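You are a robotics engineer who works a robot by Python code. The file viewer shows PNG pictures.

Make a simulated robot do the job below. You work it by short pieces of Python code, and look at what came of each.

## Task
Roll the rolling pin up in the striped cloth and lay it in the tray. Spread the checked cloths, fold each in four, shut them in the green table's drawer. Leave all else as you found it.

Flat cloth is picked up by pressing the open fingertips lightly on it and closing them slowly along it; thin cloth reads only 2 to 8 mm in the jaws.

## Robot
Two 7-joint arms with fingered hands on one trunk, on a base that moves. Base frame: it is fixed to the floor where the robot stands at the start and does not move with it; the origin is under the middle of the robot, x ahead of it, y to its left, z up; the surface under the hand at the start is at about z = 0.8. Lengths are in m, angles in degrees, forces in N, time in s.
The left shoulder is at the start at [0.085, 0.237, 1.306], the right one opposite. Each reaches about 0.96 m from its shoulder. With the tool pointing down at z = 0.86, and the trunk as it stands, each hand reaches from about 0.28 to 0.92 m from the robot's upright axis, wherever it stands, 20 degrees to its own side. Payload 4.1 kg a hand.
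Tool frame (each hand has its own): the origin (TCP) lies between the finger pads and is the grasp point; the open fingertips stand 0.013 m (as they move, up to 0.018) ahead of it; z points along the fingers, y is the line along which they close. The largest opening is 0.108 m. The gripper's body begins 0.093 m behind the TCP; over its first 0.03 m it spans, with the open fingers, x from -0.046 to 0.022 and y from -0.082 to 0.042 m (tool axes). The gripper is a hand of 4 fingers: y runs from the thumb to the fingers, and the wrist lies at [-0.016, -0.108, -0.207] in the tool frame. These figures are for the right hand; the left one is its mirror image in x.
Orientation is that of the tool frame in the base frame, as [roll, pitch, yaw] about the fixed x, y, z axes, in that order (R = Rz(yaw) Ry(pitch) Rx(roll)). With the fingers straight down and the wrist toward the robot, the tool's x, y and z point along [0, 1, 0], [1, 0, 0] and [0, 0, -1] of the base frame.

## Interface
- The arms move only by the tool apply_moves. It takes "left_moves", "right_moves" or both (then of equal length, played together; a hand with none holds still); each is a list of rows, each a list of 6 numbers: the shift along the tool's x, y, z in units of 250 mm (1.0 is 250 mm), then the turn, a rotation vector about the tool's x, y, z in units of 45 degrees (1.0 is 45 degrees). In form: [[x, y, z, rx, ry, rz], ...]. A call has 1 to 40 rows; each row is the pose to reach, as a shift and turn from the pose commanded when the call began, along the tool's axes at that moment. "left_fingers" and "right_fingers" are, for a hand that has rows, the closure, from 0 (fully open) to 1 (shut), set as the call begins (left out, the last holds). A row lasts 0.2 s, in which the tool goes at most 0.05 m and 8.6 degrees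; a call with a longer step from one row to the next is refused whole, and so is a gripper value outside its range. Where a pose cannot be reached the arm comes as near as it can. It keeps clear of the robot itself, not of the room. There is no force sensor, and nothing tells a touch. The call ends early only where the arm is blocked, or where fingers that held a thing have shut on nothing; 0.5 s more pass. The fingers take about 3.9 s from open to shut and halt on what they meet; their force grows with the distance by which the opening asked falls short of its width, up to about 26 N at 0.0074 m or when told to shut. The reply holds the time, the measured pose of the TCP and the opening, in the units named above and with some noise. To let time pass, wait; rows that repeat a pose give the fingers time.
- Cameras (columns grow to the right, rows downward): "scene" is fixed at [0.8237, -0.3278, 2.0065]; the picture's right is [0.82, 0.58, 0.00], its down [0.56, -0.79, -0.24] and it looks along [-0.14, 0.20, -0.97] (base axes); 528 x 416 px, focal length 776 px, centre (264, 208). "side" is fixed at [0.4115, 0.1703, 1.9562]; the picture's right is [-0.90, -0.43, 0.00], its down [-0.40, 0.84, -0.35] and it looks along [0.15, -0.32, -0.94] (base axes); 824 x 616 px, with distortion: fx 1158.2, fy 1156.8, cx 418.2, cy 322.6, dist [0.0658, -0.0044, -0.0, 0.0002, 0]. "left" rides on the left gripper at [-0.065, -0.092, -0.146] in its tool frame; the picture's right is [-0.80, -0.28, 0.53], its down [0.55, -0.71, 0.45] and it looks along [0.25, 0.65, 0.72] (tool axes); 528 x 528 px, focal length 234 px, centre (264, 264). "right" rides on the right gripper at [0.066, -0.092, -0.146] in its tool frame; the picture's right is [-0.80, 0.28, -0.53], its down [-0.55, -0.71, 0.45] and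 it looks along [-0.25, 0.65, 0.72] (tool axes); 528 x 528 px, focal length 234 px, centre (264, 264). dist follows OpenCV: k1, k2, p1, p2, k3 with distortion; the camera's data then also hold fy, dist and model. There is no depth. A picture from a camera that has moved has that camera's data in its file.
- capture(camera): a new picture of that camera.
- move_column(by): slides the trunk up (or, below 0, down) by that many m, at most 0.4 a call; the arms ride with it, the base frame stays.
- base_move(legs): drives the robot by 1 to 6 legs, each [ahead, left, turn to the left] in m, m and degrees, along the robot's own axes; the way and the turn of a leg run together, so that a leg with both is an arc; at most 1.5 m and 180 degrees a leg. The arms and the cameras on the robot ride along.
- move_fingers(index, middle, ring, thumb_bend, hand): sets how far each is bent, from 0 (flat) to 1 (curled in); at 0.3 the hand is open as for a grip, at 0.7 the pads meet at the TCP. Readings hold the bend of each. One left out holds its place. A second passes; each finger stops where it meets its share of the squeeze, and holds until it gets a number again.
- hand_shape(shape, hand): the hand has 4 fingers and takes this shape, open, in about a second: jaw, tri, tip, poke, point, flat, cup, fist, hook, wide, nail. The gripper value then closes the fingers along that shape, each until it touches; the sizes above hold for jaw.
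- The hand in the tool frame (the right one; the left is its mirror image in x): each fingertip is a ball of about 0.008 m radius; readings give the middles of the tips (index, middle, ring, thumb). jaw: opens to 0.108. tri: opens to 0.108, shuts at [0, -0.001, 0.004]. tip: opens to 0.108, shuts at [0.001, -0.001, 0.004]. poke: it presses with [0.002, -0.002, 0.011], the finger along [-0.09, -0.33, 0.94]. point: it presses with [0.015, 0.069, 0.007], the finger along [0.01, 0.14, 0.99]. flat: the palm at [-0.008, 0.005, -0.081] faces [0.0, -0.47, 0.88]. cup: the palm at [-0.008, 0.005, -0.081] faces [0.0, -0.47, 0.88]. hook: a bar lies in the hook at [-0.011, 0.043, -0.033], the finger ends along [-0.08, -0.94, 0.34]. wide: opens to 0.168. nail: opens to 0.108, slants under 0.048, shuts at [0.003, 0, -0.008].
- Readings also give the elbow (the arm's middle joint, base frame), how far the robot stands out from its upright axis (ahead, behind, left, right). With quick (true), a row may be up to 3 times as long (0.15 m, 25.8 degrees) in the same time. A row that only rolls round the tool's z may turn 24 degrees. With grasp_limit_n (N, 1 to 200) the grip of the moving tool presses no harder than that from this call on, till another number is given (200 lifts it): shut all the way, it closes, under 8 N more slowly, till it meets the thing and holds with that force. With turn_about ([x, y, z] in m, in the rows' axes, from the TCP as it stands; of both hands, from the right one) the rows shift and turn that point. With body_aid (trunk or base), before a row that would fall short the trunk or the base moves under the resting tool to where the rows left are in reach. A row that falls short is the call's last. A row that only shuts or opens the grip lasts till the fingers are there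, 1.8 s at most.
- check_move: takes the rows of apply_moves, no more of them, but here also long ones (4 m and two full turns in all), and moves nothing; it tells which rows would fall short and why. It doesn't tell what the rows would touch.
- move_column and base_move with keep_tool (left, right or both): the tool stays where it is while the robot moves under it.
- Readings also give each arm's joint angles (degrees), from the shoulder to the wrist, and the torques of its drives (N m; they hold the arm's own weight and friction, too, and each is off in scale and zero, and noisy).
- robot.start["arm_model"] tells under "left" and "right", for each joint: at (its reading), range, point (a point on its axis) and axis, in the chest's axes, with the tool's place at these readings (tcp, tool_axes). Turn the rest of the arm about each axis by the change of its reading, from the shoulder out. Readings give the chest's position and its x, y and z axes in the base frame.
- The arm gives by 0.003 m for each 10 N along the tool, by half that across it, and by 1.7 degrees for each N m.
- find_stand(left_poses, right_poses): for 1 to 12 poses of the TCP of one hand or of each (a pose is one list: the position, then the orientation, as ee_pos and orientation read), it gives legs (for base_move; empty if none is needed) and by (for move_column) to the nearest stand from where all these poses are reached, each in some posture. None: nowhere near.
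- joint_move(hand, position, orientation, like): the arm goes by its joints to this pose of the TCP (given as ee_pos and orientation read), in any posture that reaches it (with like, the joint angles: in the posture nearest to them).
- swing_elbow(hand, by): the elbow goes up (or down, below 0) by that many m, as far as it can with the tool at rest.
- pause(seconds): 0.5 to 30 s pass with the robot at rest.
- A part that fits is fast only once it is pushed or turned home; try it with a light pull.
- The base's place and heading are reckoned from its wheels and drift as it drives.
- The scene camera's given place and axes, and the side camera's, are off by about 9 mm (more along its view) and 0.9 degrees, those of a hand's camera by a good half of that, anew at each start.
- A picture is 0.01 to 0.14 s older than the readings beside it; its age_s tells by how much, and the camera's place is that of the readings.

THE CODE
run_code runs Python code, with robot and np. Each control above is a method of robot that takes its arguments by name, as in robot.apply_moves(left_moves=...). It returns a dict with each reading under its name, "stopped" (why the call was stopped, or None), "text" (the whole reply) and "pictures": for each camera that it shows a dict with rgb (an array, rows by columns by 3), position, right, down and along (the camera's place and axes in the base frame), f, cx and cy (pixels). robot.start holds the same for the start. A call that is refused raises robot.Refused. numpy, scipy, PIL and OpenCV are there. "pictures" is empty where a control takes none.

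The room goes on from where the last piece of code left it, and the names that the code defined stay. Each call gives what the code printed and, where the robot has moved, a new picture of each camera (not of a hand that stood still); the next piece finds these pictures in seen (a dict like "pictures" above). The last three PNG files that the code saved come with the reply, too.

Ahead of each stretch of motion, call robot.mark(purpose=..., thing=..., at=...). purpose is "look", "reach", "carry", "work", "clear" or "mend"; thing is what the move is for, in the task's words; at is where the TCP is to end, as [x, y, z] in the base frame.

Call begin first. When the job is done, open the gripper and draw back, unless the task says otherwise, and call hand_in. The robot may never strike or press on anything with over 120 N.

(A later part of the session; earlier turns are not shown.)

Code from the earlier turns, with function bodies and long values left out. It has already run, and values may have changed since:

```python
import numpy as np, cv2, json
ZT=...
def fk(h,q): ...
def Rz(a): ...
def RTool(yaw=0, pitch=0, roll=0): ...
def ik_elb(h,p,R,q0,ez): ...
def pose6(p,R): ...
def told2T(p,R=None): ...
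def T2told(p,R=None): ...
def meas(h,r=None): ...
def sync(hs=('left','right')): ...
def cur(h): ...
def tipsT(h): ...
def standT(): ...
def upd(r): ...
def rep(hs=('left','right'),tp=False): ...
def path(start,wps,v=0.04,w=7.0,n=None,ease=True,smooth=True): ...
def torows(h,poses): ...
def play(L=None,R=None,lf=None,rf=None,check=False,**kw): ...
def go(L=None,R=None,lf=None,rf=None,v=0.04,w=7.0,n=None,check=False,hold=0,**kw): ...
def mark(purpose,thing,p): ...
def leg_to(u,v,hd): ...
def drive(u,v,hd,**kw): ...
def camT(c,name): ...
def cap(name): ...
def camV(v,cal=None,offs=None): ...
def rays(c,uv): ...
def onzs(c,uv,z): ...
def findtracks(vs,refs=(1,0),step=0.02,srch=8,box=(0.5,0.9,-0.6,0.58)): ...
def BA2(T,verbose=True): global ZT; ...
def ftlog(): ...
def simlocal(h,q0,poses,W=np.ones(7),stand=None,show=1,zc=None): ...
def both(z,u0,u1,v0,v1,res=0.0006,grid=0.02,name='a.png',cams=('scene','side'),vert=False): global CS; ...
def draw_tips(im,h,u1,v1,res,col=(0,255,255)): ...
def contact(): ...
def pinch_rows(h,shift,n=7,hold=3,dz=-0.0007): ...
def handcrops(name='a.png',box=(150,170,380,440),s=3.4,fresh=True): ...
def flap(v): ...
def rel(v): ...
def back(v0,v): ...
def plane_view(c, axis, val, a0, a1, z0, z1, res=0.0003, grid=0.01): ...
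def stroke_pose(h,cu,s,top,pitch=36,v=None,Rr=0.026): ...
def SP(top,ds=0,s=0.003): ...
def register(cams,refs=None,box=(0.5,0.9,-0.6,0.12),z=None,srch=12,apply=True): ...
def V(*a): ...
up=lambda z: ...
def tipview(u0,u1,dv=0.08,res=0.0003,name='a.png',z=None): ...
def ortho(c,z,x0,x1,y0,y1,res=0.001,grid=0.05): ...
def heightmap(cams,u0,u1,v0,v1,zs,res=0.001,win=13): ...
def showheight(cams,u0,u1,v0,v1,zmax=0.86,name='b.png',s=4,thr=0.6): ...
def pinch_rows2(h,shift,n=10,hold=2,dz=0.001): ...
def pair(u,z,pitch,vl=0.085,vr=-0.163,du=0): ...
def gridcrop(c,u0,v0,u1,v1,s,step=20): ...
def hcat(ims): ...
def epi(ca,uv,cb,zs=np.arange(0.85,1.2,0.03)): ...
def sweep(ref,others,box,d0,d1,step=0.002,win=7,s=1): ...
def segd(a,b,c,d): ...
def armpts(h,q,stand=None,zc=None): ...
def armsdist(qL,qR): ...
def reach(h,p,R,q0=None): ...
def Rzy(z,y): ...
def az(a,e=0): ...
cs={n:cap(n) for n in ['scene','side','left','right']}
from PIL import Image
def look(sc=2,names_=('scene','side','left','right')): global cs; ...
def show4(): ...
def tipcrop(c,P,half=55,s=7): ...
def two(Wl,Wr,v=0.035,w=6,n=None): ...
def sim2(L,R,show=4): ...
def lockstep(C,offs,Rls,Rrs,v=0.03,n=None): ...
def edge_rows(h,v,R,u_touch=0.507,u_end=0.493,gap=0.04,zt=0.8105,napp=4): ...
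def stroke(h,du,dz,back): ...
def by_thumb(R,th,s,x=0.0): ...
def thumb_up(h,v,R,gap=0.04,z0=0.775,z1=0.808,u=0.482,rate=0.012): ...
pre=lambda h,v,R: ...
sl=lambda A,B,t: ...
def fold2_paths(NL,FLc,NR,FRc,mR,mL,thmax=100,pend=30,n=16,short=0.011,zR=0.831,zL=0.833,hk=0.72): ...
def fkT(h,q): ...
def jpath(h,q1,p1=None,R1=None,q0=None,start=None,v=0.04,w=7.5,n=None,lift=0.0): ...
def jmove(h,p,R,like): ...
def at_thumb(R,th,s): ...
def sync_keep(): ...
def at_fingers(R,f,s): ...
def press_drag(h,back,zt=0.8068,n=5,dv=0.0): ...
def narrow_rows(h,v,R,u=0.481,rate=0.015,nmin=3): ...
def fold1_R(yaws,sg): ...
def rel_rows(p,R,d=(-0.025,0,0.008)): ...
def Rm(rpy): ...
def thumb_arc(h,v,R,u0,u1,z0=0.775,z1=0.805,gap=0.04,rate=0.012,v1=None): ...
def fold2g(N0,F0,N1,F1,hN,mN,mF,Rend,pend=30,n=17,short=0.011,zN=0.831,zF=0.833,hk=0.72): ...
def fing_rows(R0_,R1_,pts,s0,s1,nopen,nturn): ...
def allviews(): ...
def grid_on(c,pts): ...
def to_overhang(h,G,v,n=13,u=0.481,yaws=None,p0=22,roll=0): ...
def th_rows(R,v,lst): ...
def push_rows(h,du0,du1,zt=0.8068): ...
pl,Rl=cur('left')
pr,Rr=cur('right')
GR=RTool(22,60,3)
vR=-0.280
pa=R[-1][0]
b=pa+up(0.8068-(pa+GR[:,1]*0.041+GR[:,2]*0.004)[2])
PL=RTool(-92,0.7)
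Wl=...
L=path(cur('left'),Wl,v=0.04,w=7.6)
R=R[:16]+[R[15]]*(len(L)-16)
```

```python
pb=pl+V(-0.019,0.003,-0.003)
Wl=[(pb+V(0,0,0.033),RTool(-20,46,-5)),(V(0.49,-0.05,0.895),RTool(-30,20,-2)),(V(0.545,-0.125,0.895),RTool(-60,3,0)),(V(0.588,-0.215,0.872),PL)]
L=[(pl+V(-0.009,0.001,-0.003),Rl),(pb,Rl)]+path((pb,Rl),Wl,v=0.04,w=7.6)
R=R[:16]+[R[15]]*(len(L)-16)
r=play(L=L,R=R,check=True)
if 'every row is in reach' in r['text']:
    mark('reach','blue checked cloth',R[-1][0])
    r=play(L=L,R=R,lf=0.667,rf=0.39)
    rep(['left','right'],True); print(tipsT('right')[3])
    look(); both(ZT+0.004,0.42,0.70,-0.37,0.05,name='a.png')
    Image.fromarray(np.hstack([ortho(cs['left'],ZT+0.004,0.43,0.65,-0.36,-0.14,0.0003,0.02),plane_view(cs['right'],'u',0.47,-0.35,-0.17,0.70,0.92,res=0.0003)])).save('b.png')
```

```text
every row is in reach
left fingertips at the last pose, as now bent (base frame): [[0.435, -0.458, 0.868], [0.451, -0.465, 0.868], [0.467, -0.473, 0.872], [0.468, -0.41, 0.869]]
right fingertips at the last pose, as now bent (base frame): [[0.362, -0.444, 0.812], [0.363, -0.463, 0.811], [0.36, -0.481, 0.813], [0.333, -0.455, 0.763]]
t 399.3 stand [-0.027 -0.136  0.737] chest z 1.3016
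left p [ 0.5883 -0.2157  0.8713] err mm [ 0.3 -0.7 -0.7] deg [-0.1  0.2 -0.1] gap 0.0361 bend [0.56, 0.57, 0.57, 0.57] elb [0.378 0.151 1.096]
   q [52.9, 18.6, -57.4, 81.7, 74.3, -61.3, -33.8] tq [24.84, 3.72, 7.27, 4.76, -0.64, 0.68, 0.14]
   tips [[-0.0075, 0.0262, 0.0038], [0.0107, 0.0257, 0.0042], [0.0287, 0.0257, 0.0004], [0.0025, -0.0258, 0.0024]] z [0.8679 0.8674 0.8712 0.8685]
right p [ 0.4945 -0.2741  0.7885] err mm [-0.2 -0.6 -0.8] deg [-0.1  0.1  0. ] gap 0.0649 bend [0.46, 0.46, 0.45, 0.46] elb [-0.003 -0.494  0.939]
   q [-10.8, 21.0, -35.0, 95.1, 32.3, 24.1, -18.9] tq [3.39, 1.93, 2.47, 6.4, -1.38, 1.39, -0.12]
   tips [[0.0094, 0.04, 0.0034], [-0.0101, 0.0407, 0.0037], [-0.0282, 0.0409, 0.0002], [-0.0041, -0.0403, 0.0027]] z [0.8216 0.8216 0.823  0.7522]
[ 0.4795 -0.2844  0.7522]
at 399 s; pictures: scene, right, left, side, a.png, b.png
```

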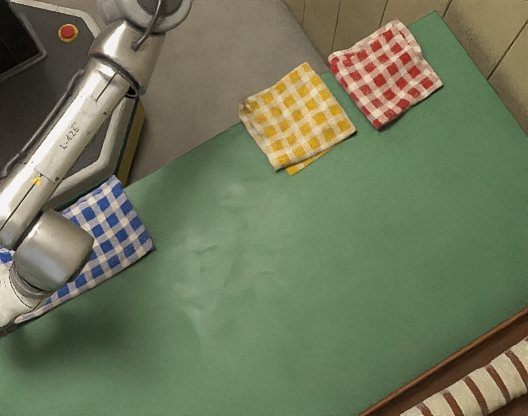

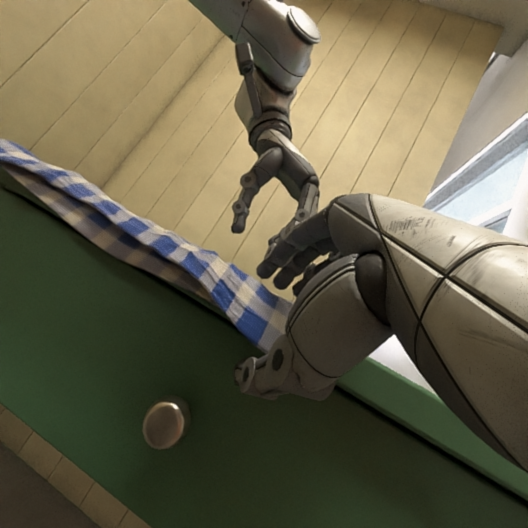

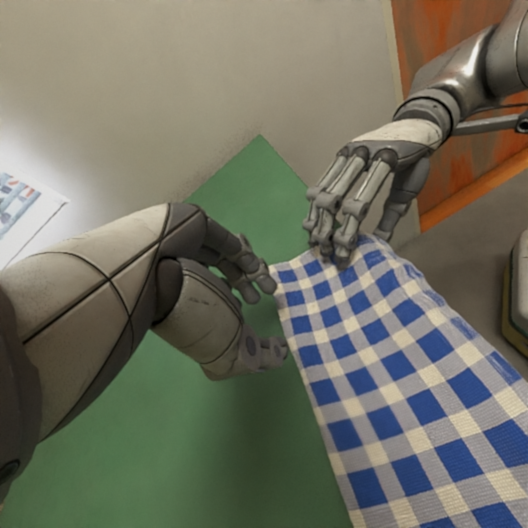

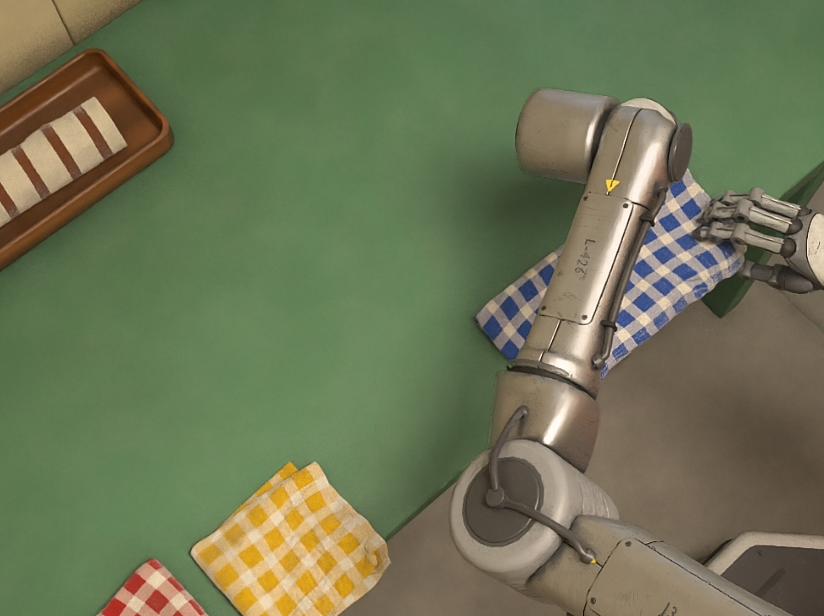

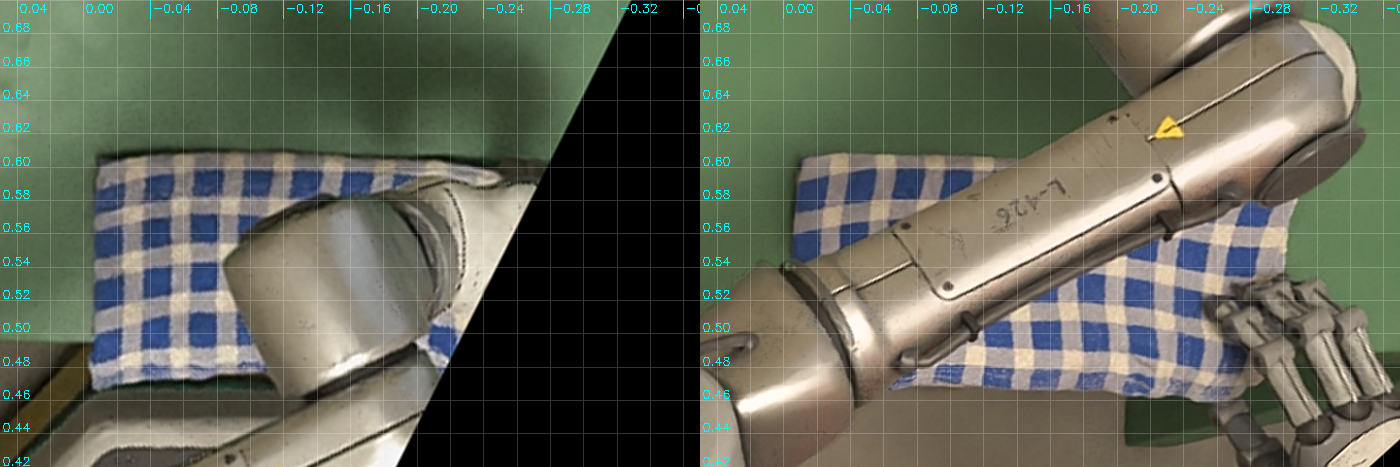

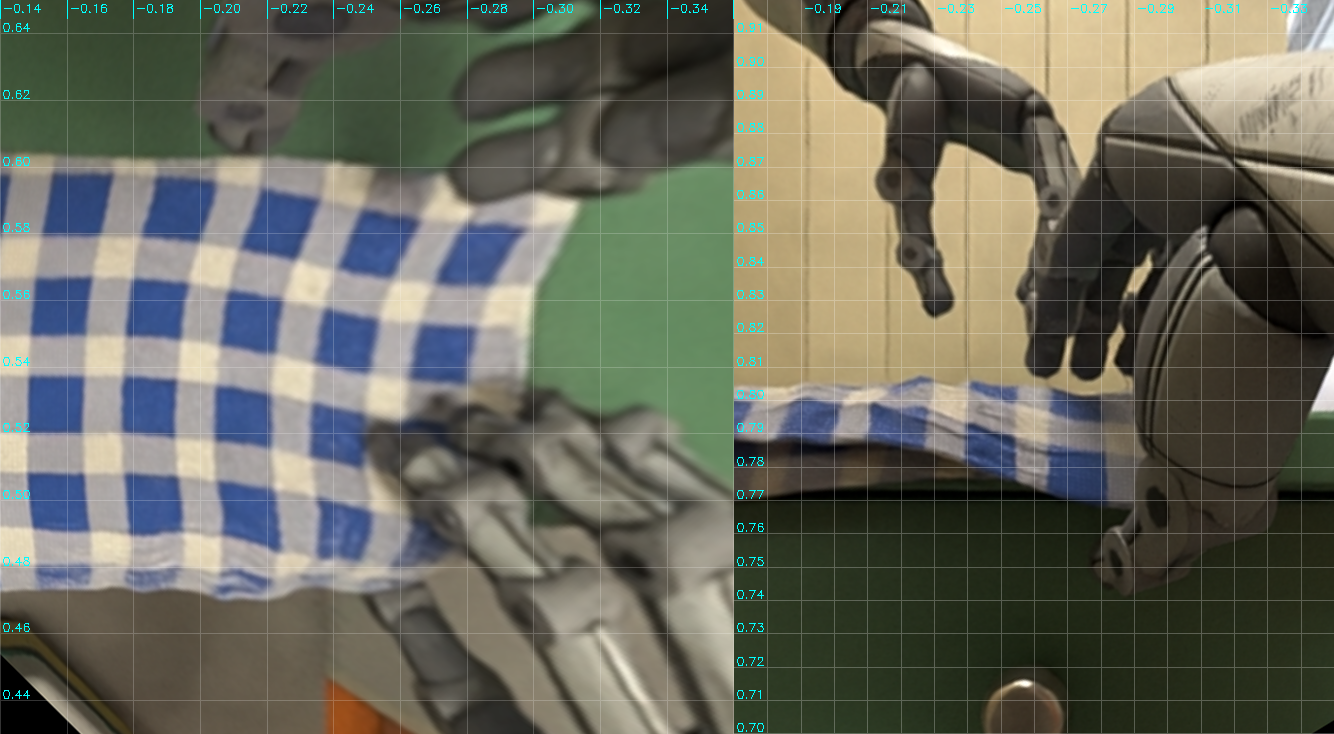

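```python
PL=RTool(-96,0.7); pinchL=V(0.581,-0.271,0.8128)
L=path(cur('left'),[(V(0.583,-0.262,0.845),PL),(pinchL,PL)],v=0.025)
L+=[(pinchL,PL)]+[(pinchL+V(0.013*x,0,0),PL) for x in (0.35,0.8,1)]
r=play(L=L,check=True)
if 'every row is in reach' in r['text']:
    mark('reach','blue checked cloth',L[-1][0])
    r=play(L=L)
    rep(['left','right'],True); print(tipsT('right')[3])
    look(); both(ZT+0.004,0.42,0.70,-0.37,0.05,name='a.png')
    Image.fromarray(np.hstack([ortho(cs['left'],ZT+0.004,0.43,0.65,-0.36,-0.14,0.0003,0.02),plane_view(cs['right'],'u',0.47,-0.35,-0.17,0.70,0.92,res=0.0003)])).save('b.png')
```

```text
every row is in reach
left fingertips at the last pose, as now bent (base frame): [[0.418, -0.508, 0.809], [0.434, -0.517, 0.809], [0.449, -0.526, 0.813], [0.452, -0.468, 0.81]]
t 401.8 stand [-0.027 -0.136  0.637] chest z 1.3016
left p [ 0.5937 -0.2721  0.8141] err mm [-0.3 -1.1  1.3] deg [-0.1  0.1  0.2] gap 0.0363 bend [0.57, 0.57, 0.57, 0.56] elb [0.377 0.07  1.091]
   q [55.1, 6.8, -59.1, 61.9, 77.1, -57.5, -46.5] tq [22.87, 2.3, 5.05, 3.56, -0.86, 0.51, 0.04]
   tips [[-0.009, 0.0253, 0.0044], [0.01, 0.0256, 0.0041], [0.0287, 0.0257, 0.0004], [0.0025, -0.0258, 0.0024]] z [0.8101 0.8103 0.814  0.8113]
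right p [ 0.4946 -0.2744  0.7891] err mm [-0.1 -1.  -0.2] deg [-0.1  0.1 -0.1] gap 0.0649 bend [0.46, 0.46, 0.45, 0.46] elb [-0.003 -0.494  0.939]
   q [-10.7, 21.0, -35.0, 95.1, 32.3, 24.0, -18.9] tq [3.01, 1.36, 2.74, 6.67, -1.45, 1.36, -0.08]
   tips [[0.0094, 0.04, 0.0034], [-0.0101, 0.0407, 0.0037], [-0.0282, 0.0409, 0.0002], [-0.0041, -0.0403, 0.0027]] z [0.8222 0.8222 0.8237 0.7528]
[ 0.4797 -0.2848  0.7528]
at 402 s; pictures: scene, left, side, a.png, b.png
```

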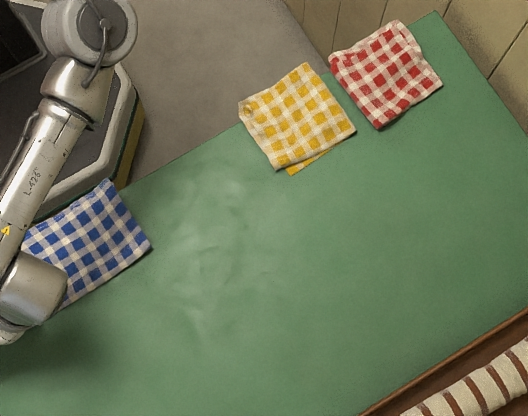

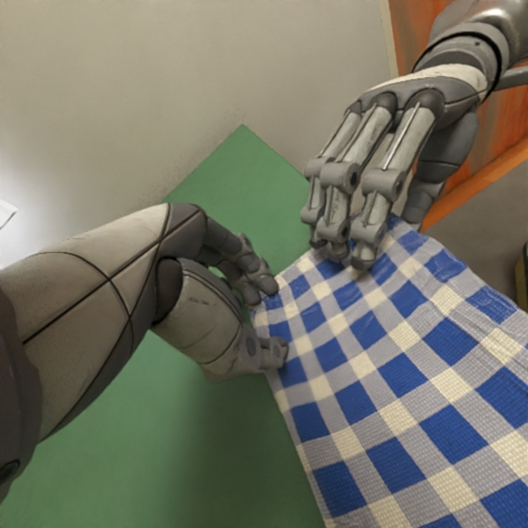

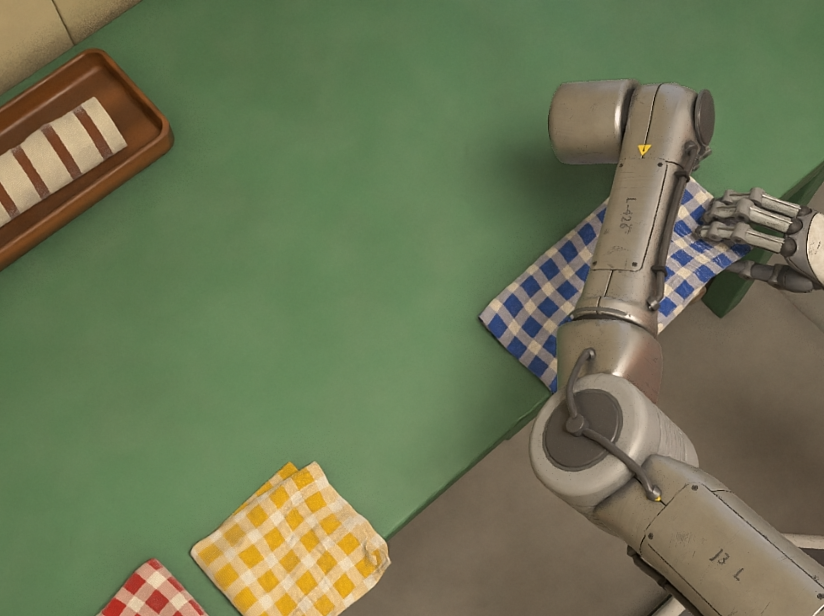

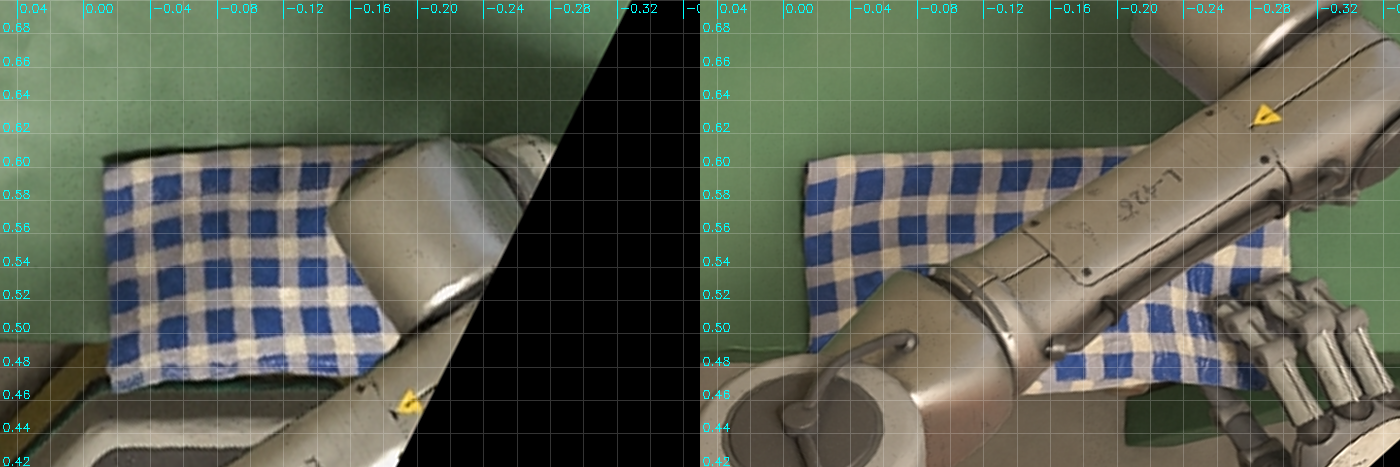

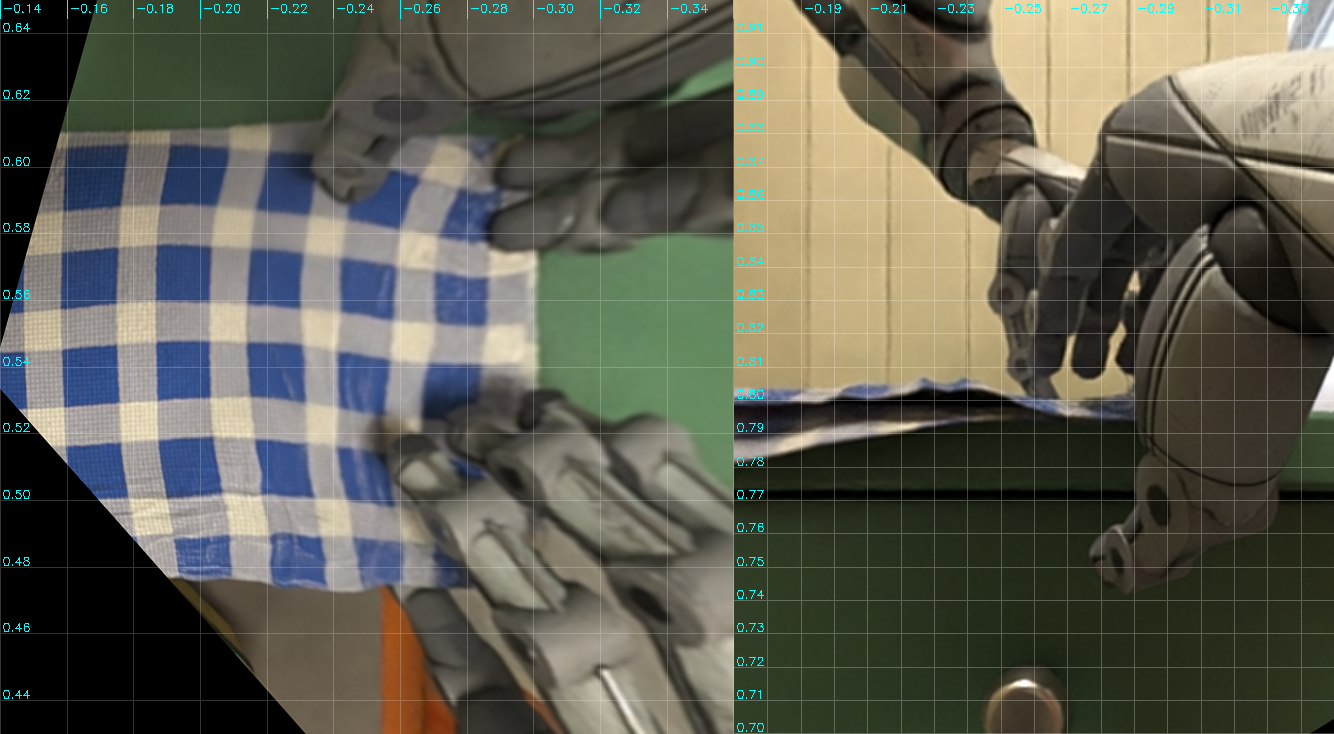

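```python
R=thumb_arc('right',-0.281,GR,0.4790,0.479,z0=0.753,z1=0.808,gap=0.065,rate=0.0115)
L=pinch_rows2('left',-0.016,n=7,hold=len(R)-7,dz=0)
mark('reach','blue checked cloth',R[-1][0])
r=play(L=L,R=R,lf=1,rf=1,grasp_limit_n=7)
rep(['left','right'],True); print(tipsT('right')[3])
look(); both(ZT+0.004,0.42,0.70,-0.37,0.05,name='a.png')
Image.fromarray(np.hstack([cs['left']['rgb'][160:400,200:500],cs['right']['rgb'][200:440,68:368]])).resize((1500,600),Image.LANCZOS).save('c.png')
```

```text
t 405.9 stand [-0.027 -0.136  0.737] chest z 1.3016
left p [ 0.5958 -0.2561  0.8145] err mm [ 0.2 -1.   1.7] deg [ 0.1 -0.   0.3] gap 0.0 bend [0.69, 0.71, 0.72, 0.69] elb [0.377 0.084 1.089]
   q [54.4, 8.8, -58.8, 64.0, 77.1, -58.1, -46.5] tq [22.2, 2.07, 4.93, 3.76, -0.66, 0.28, 0.06]
   tips [[-0.0086, 0.003, 0.005], [0.0106, 0.0042, 0.0043], [0.027, 0.0005, -0.0002], [0.0005, -0.012, 0.0035]] z [0.8095 0.8102 0.8147 0.8109]
right p [ 0.4799 -0.2818  0.8143] err mm [ 0.5 -0.8 -0.4] deg [-0.1  0.1 -0.1] gap 0.0 bend [0.71, 0.71, 0.72, 0.7] elb [-0.027 -0.499  0.945]
   q [-14.3, 21.9, -32.9, 101.8, 31.4, 20.2, -19.0] tq [2.36, 1.86, 2.66, 6.67, -1.4, 1.25, -0.06]
   tips [[0.0104, -0.0004, 0.0041], [-0.0099, 0.0036, 0.0046], [-0.0275, -0.0002, 0.0013], [0.001, -0.0096, 0.0042]] z [0.8122 0.8149 0.8128 0.8039]
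[ 0.4783 -0.2811  0.8039]
at 406 s; pictures: scene, right, left, side, a.png, c.png
```

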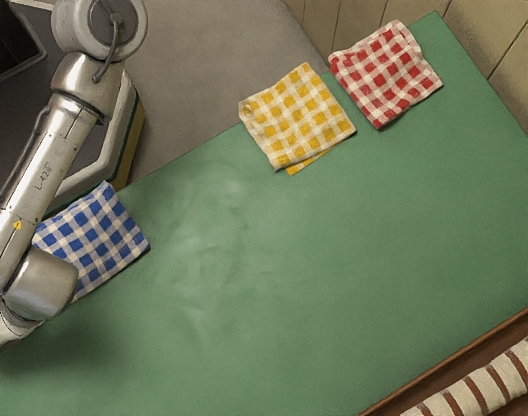

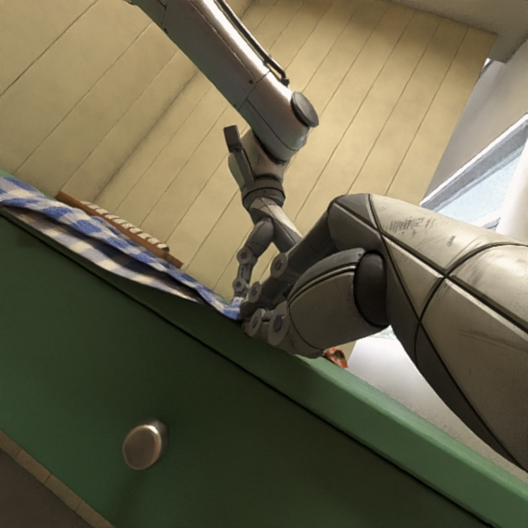

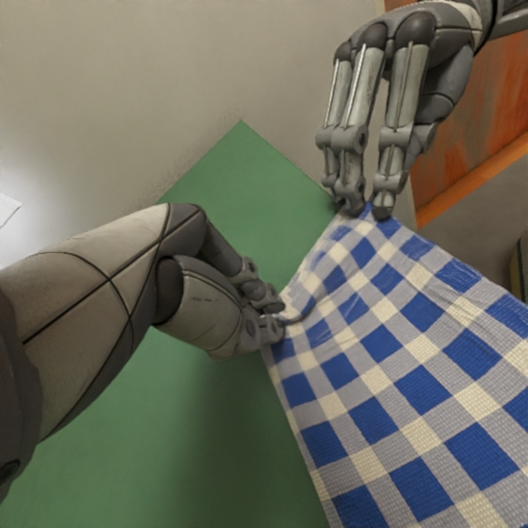

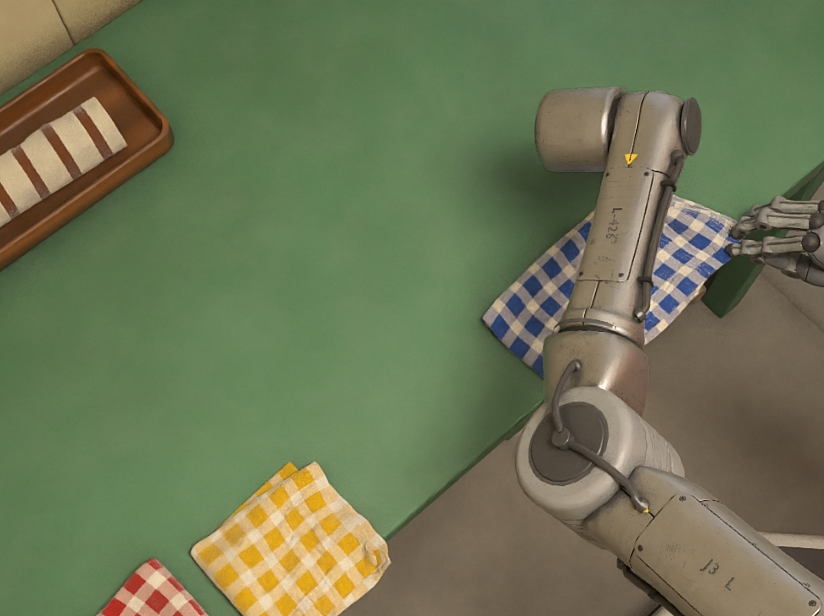

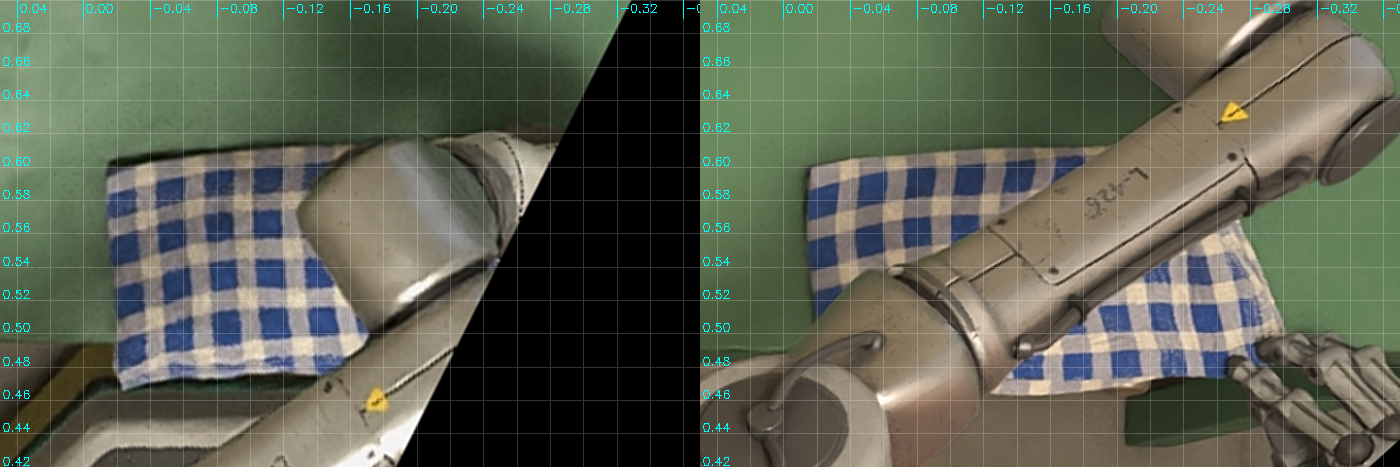

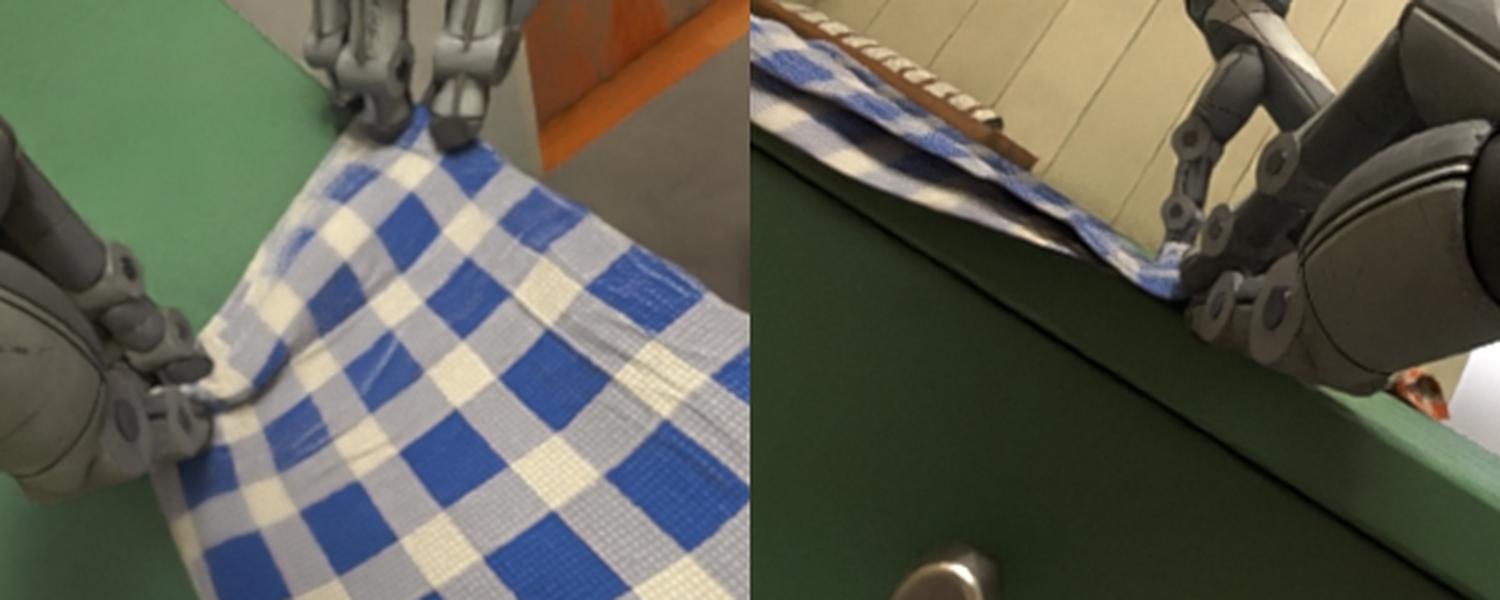

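```python
RendR=Rzy((0.9,0.15,-0.4),(-0.2,0.95,-0.15))
L,R=fold2g((0.472,-0.302),(0.605,-0.315),(0.462,-0.023),(0.601,-0.015),'right',(0.480,-0.281),(0.594,-0.272),RendR,hk=0.85)
# a little slack between the hands
L=[(p+V(-0.003*min(1,(k+1)/4),0,0),R_) for k,(p,R_) in enumerate(L)]
sim2(L,R,show=4)
r=play(L=L,R=R,check=True)
FL2,FR2=L,R
if 'every row is in reach' in r['text']:
    mark('work','blue checked cloth',R[-1][0])
    r=play(L=L[:8],R=R[:8],lf=1,rf=1,grasp_limit_n=10)
    rep(['left','right'],True)
    look(); both(ZT+0.004,0.42,0.70,-0.33,0.09,name='a.png')
    Image.fromarray(np.hstack([cs['left']['rgb'],cs['right']['rgb']])).resize((1584,792),Image.LANCZOS).save('c.png')
```

```text
right r 0.118 end [ 0.484 -0.056  0.831]
left r 0.107 end [ 0.598 -0.069  0.833]
axis [ 1.    -0.018] sep [0.119, 0.119, 0.118, 0.118, 0.117, 0.116, 0.116, 0.116, 0.115, 0.115, 0.115, 0.114, 0.114, 0.114, 0.114, 0.114, 0.114]
0 [ 0.595 -0.252  0.819] err 0.000 [ 55   8 -58  63  78 -59 -48] elb [0.373 0.083 1.094]
4 [ 0.593 -0.209  0.874] err 0.000 [ 53  18 -54  77  81 -62 -45] elb [0.372 0.15  1.097]
8 [ 0.594 -0.152  0.903] err 0.000 [ 48  26 -47  84  89 -63 -51] elb [0.353 0.211 1.093]
12 [ 0.594 -0.096  0.855] err 0.000 [ 41  28 -40  76 101 -64 -71] elb [0.321 0.233 1.065]
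16 [ 0.595 -0.069  0.833] err 0.000 [ 39  26 -34  66 109 -69 -86] elb [0.31  0.23  1.051]
0 [ 0.48  -0.277  0.821] err 0.000 [-14  22 -33 103  30  18 -20] elb [-0.026 -0.502  0.945]
4 [ 0.481 -0.226  0.881] err 0.000 [-12  23 -35 114  17   0 -31] elb [-0.01  -0.51   0.945]
8 [ 0.482 -0.157  0.912] err 0.000 [ -3  23 -44 119   4 -18 -40] elb [ 0.045 -0.506  0.94 ]
12 [ 0.483 -0.088  0.857] err 0.000 [  5  20 -56 109  -6 -27 -52] elb [ 0.102 -0.478  0.935]
16 [ 0.484 -0.056  0.831] err 0.000 [  8  16 -59 103 -10 -30 -55] elb [ 0.118 -0.451  0.932]
min arm dist 0.157
every row is in reach
left fingertips at the last pose, as now bent (base frame): [[0.508, -0.304, 0.83], [0.524, -0.313, 0.832], [0.541, -0.316, 0.834], [0.522, -0.296, 0.823]]
right fingertips at the last pose, as now bent (base frame): [[0.42, -0.25, 0.82], [0.43, -0.246, 0.838], [0.433, -0.247, 0.855], [0.423, -0.258, 0.83]]
t 408.1 stand [-0.027 -0.136  0.637] chest z 1.3008
left p [ 0.594  -0.166   0.9033] err mm [ 0.4 -0.1 -0.1] deg [-0.1 -0.   0.1] gap 0.0 bend [0.7, 0.71, 0.72, 0.68] elb [0.364 0.207 1.095]
   q [49.4, 26.3, -49.7, 86.3, 86.8, -61.6, -47.1] tq [24.88, 4.97, 7.74, 5.64, -0.18, 0.65, 0.17]
   tips [[-0.008, 0.0021, 0.0041], [0.0106, 0.0042, 0.0043], [0.027, 0.0005, -0.0002], [0.0005, -0.012, 0.0035]] z [0.8995 0.9    0.904  0.8976]
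right p [ 0.4816 -0.1744  0.9132] err mm [-0.1 -1.2  0.3] deg [-0.1 -0.3 -0.1] gap 0.0 bend [0.71, 0.7, 0.72, 0.7] elb [ 0.028 -0.509  0.941]
   q [-6.1, 23.7, -42.1, 120.0, 4.8, -14.3, -36.9] tq [3.96, 0.49, 2.54, 7.04, -1.29, 1.4, -0.02]
   tips [[0.0104, -0.0002, 0.0027], [-0.0103, 0.0025, 0.0057], [-0.0275, -0.0002, 0.0013], [0.001, -0.0072, 0.0043]] z [0.9044 0.919  0.932  0.9067]
at 408 s; pictures: scene, right, left, side, a.png, c.png
```

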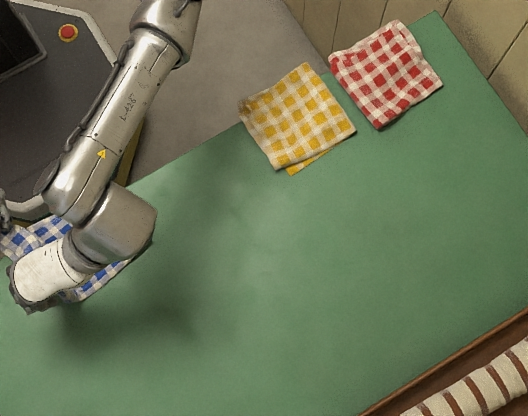

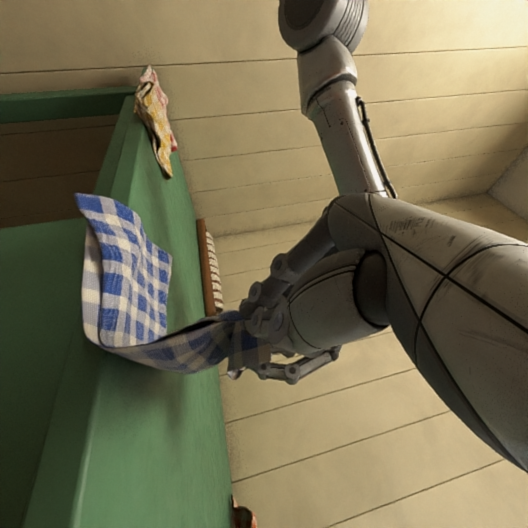

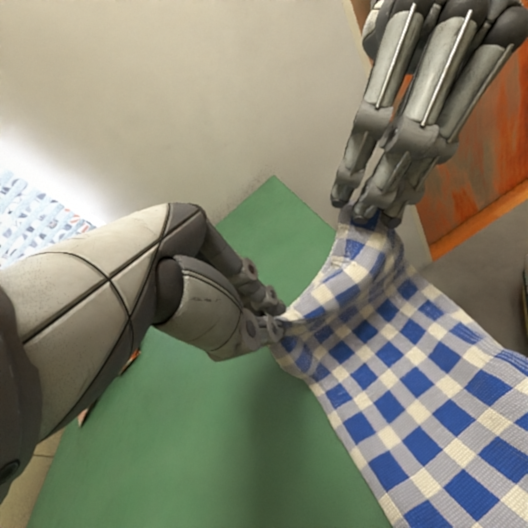

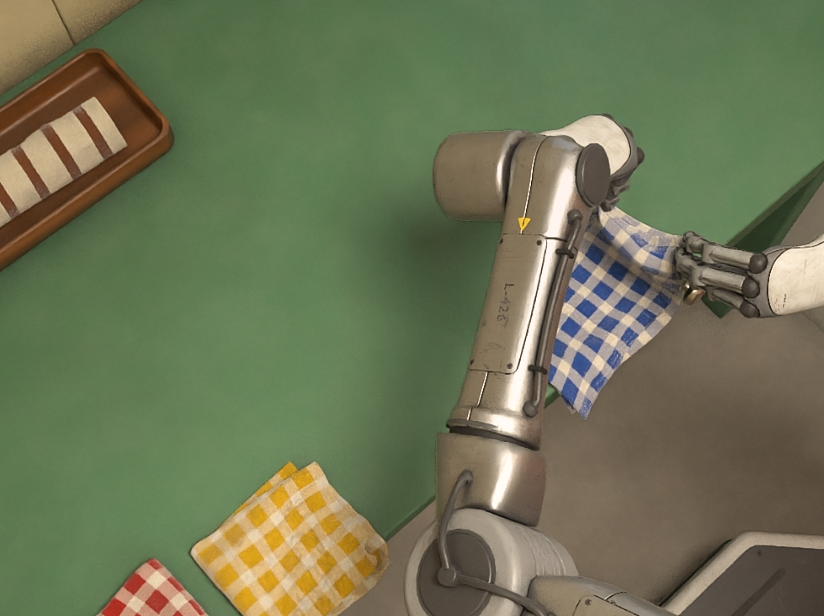

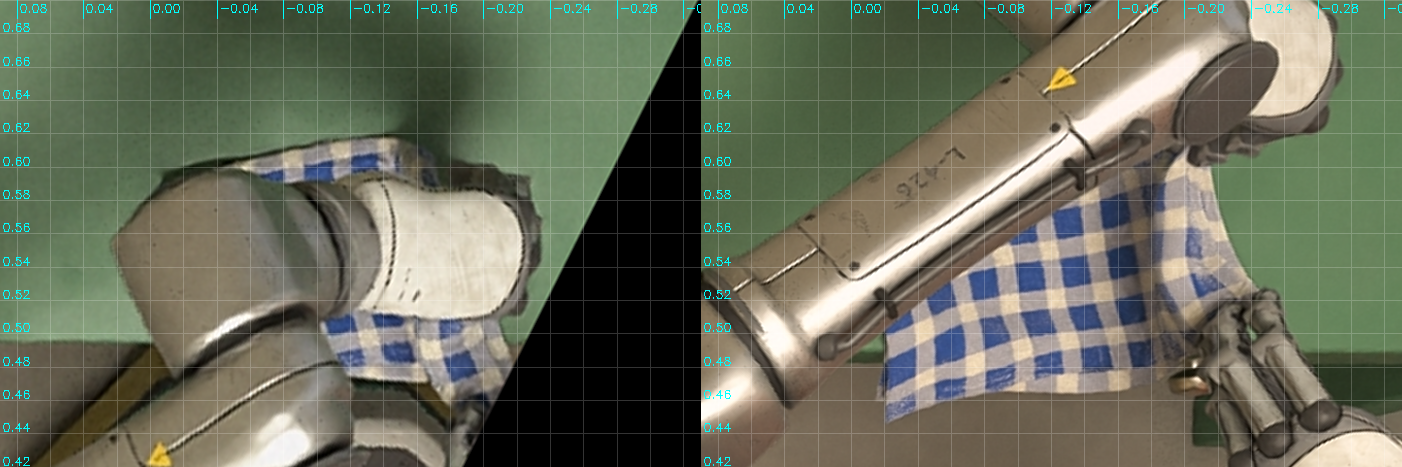

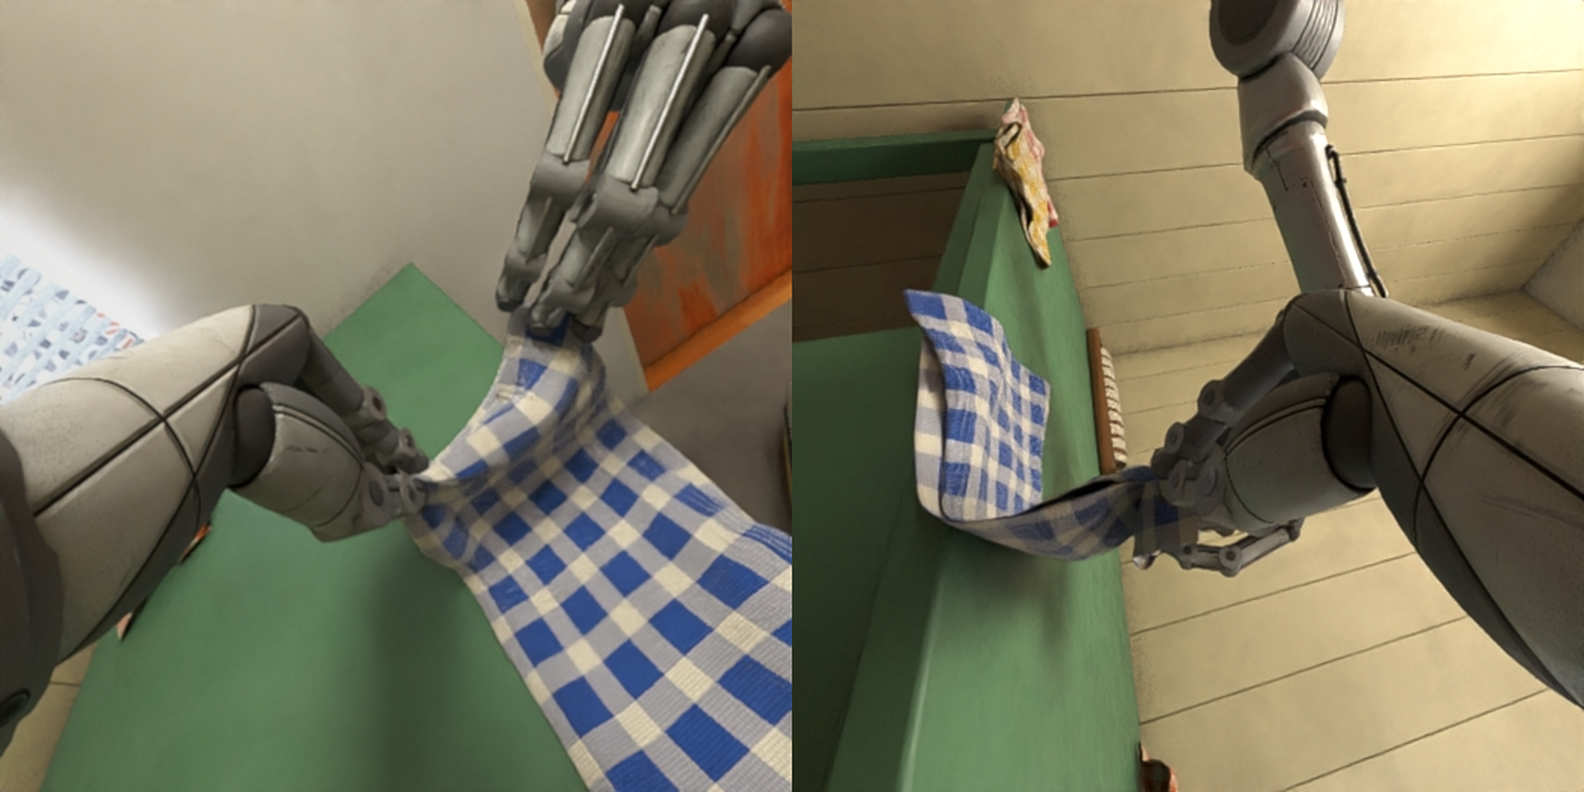

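```python
c=cap('right'); c2=cap('left'); c3=cap('side')
Image.fromarray(np.clip(c['rgb'][270:400,150:330]*1.7,0,255).astype('u1')).resize((1260,910),Image.LANCZOS).save('a.png')
Image.fromarray(c2['rgb'][160:340,280:460]).resize((900,900),Image.LANCZOS).save('b.png')
Image.fromarray(c3['rgb'][190:340,580:730]).resize((900,900),Image.LANCZOS).save('c.png')
```

```text
at 408 s; pictures: a.png, b.png, c.png
```

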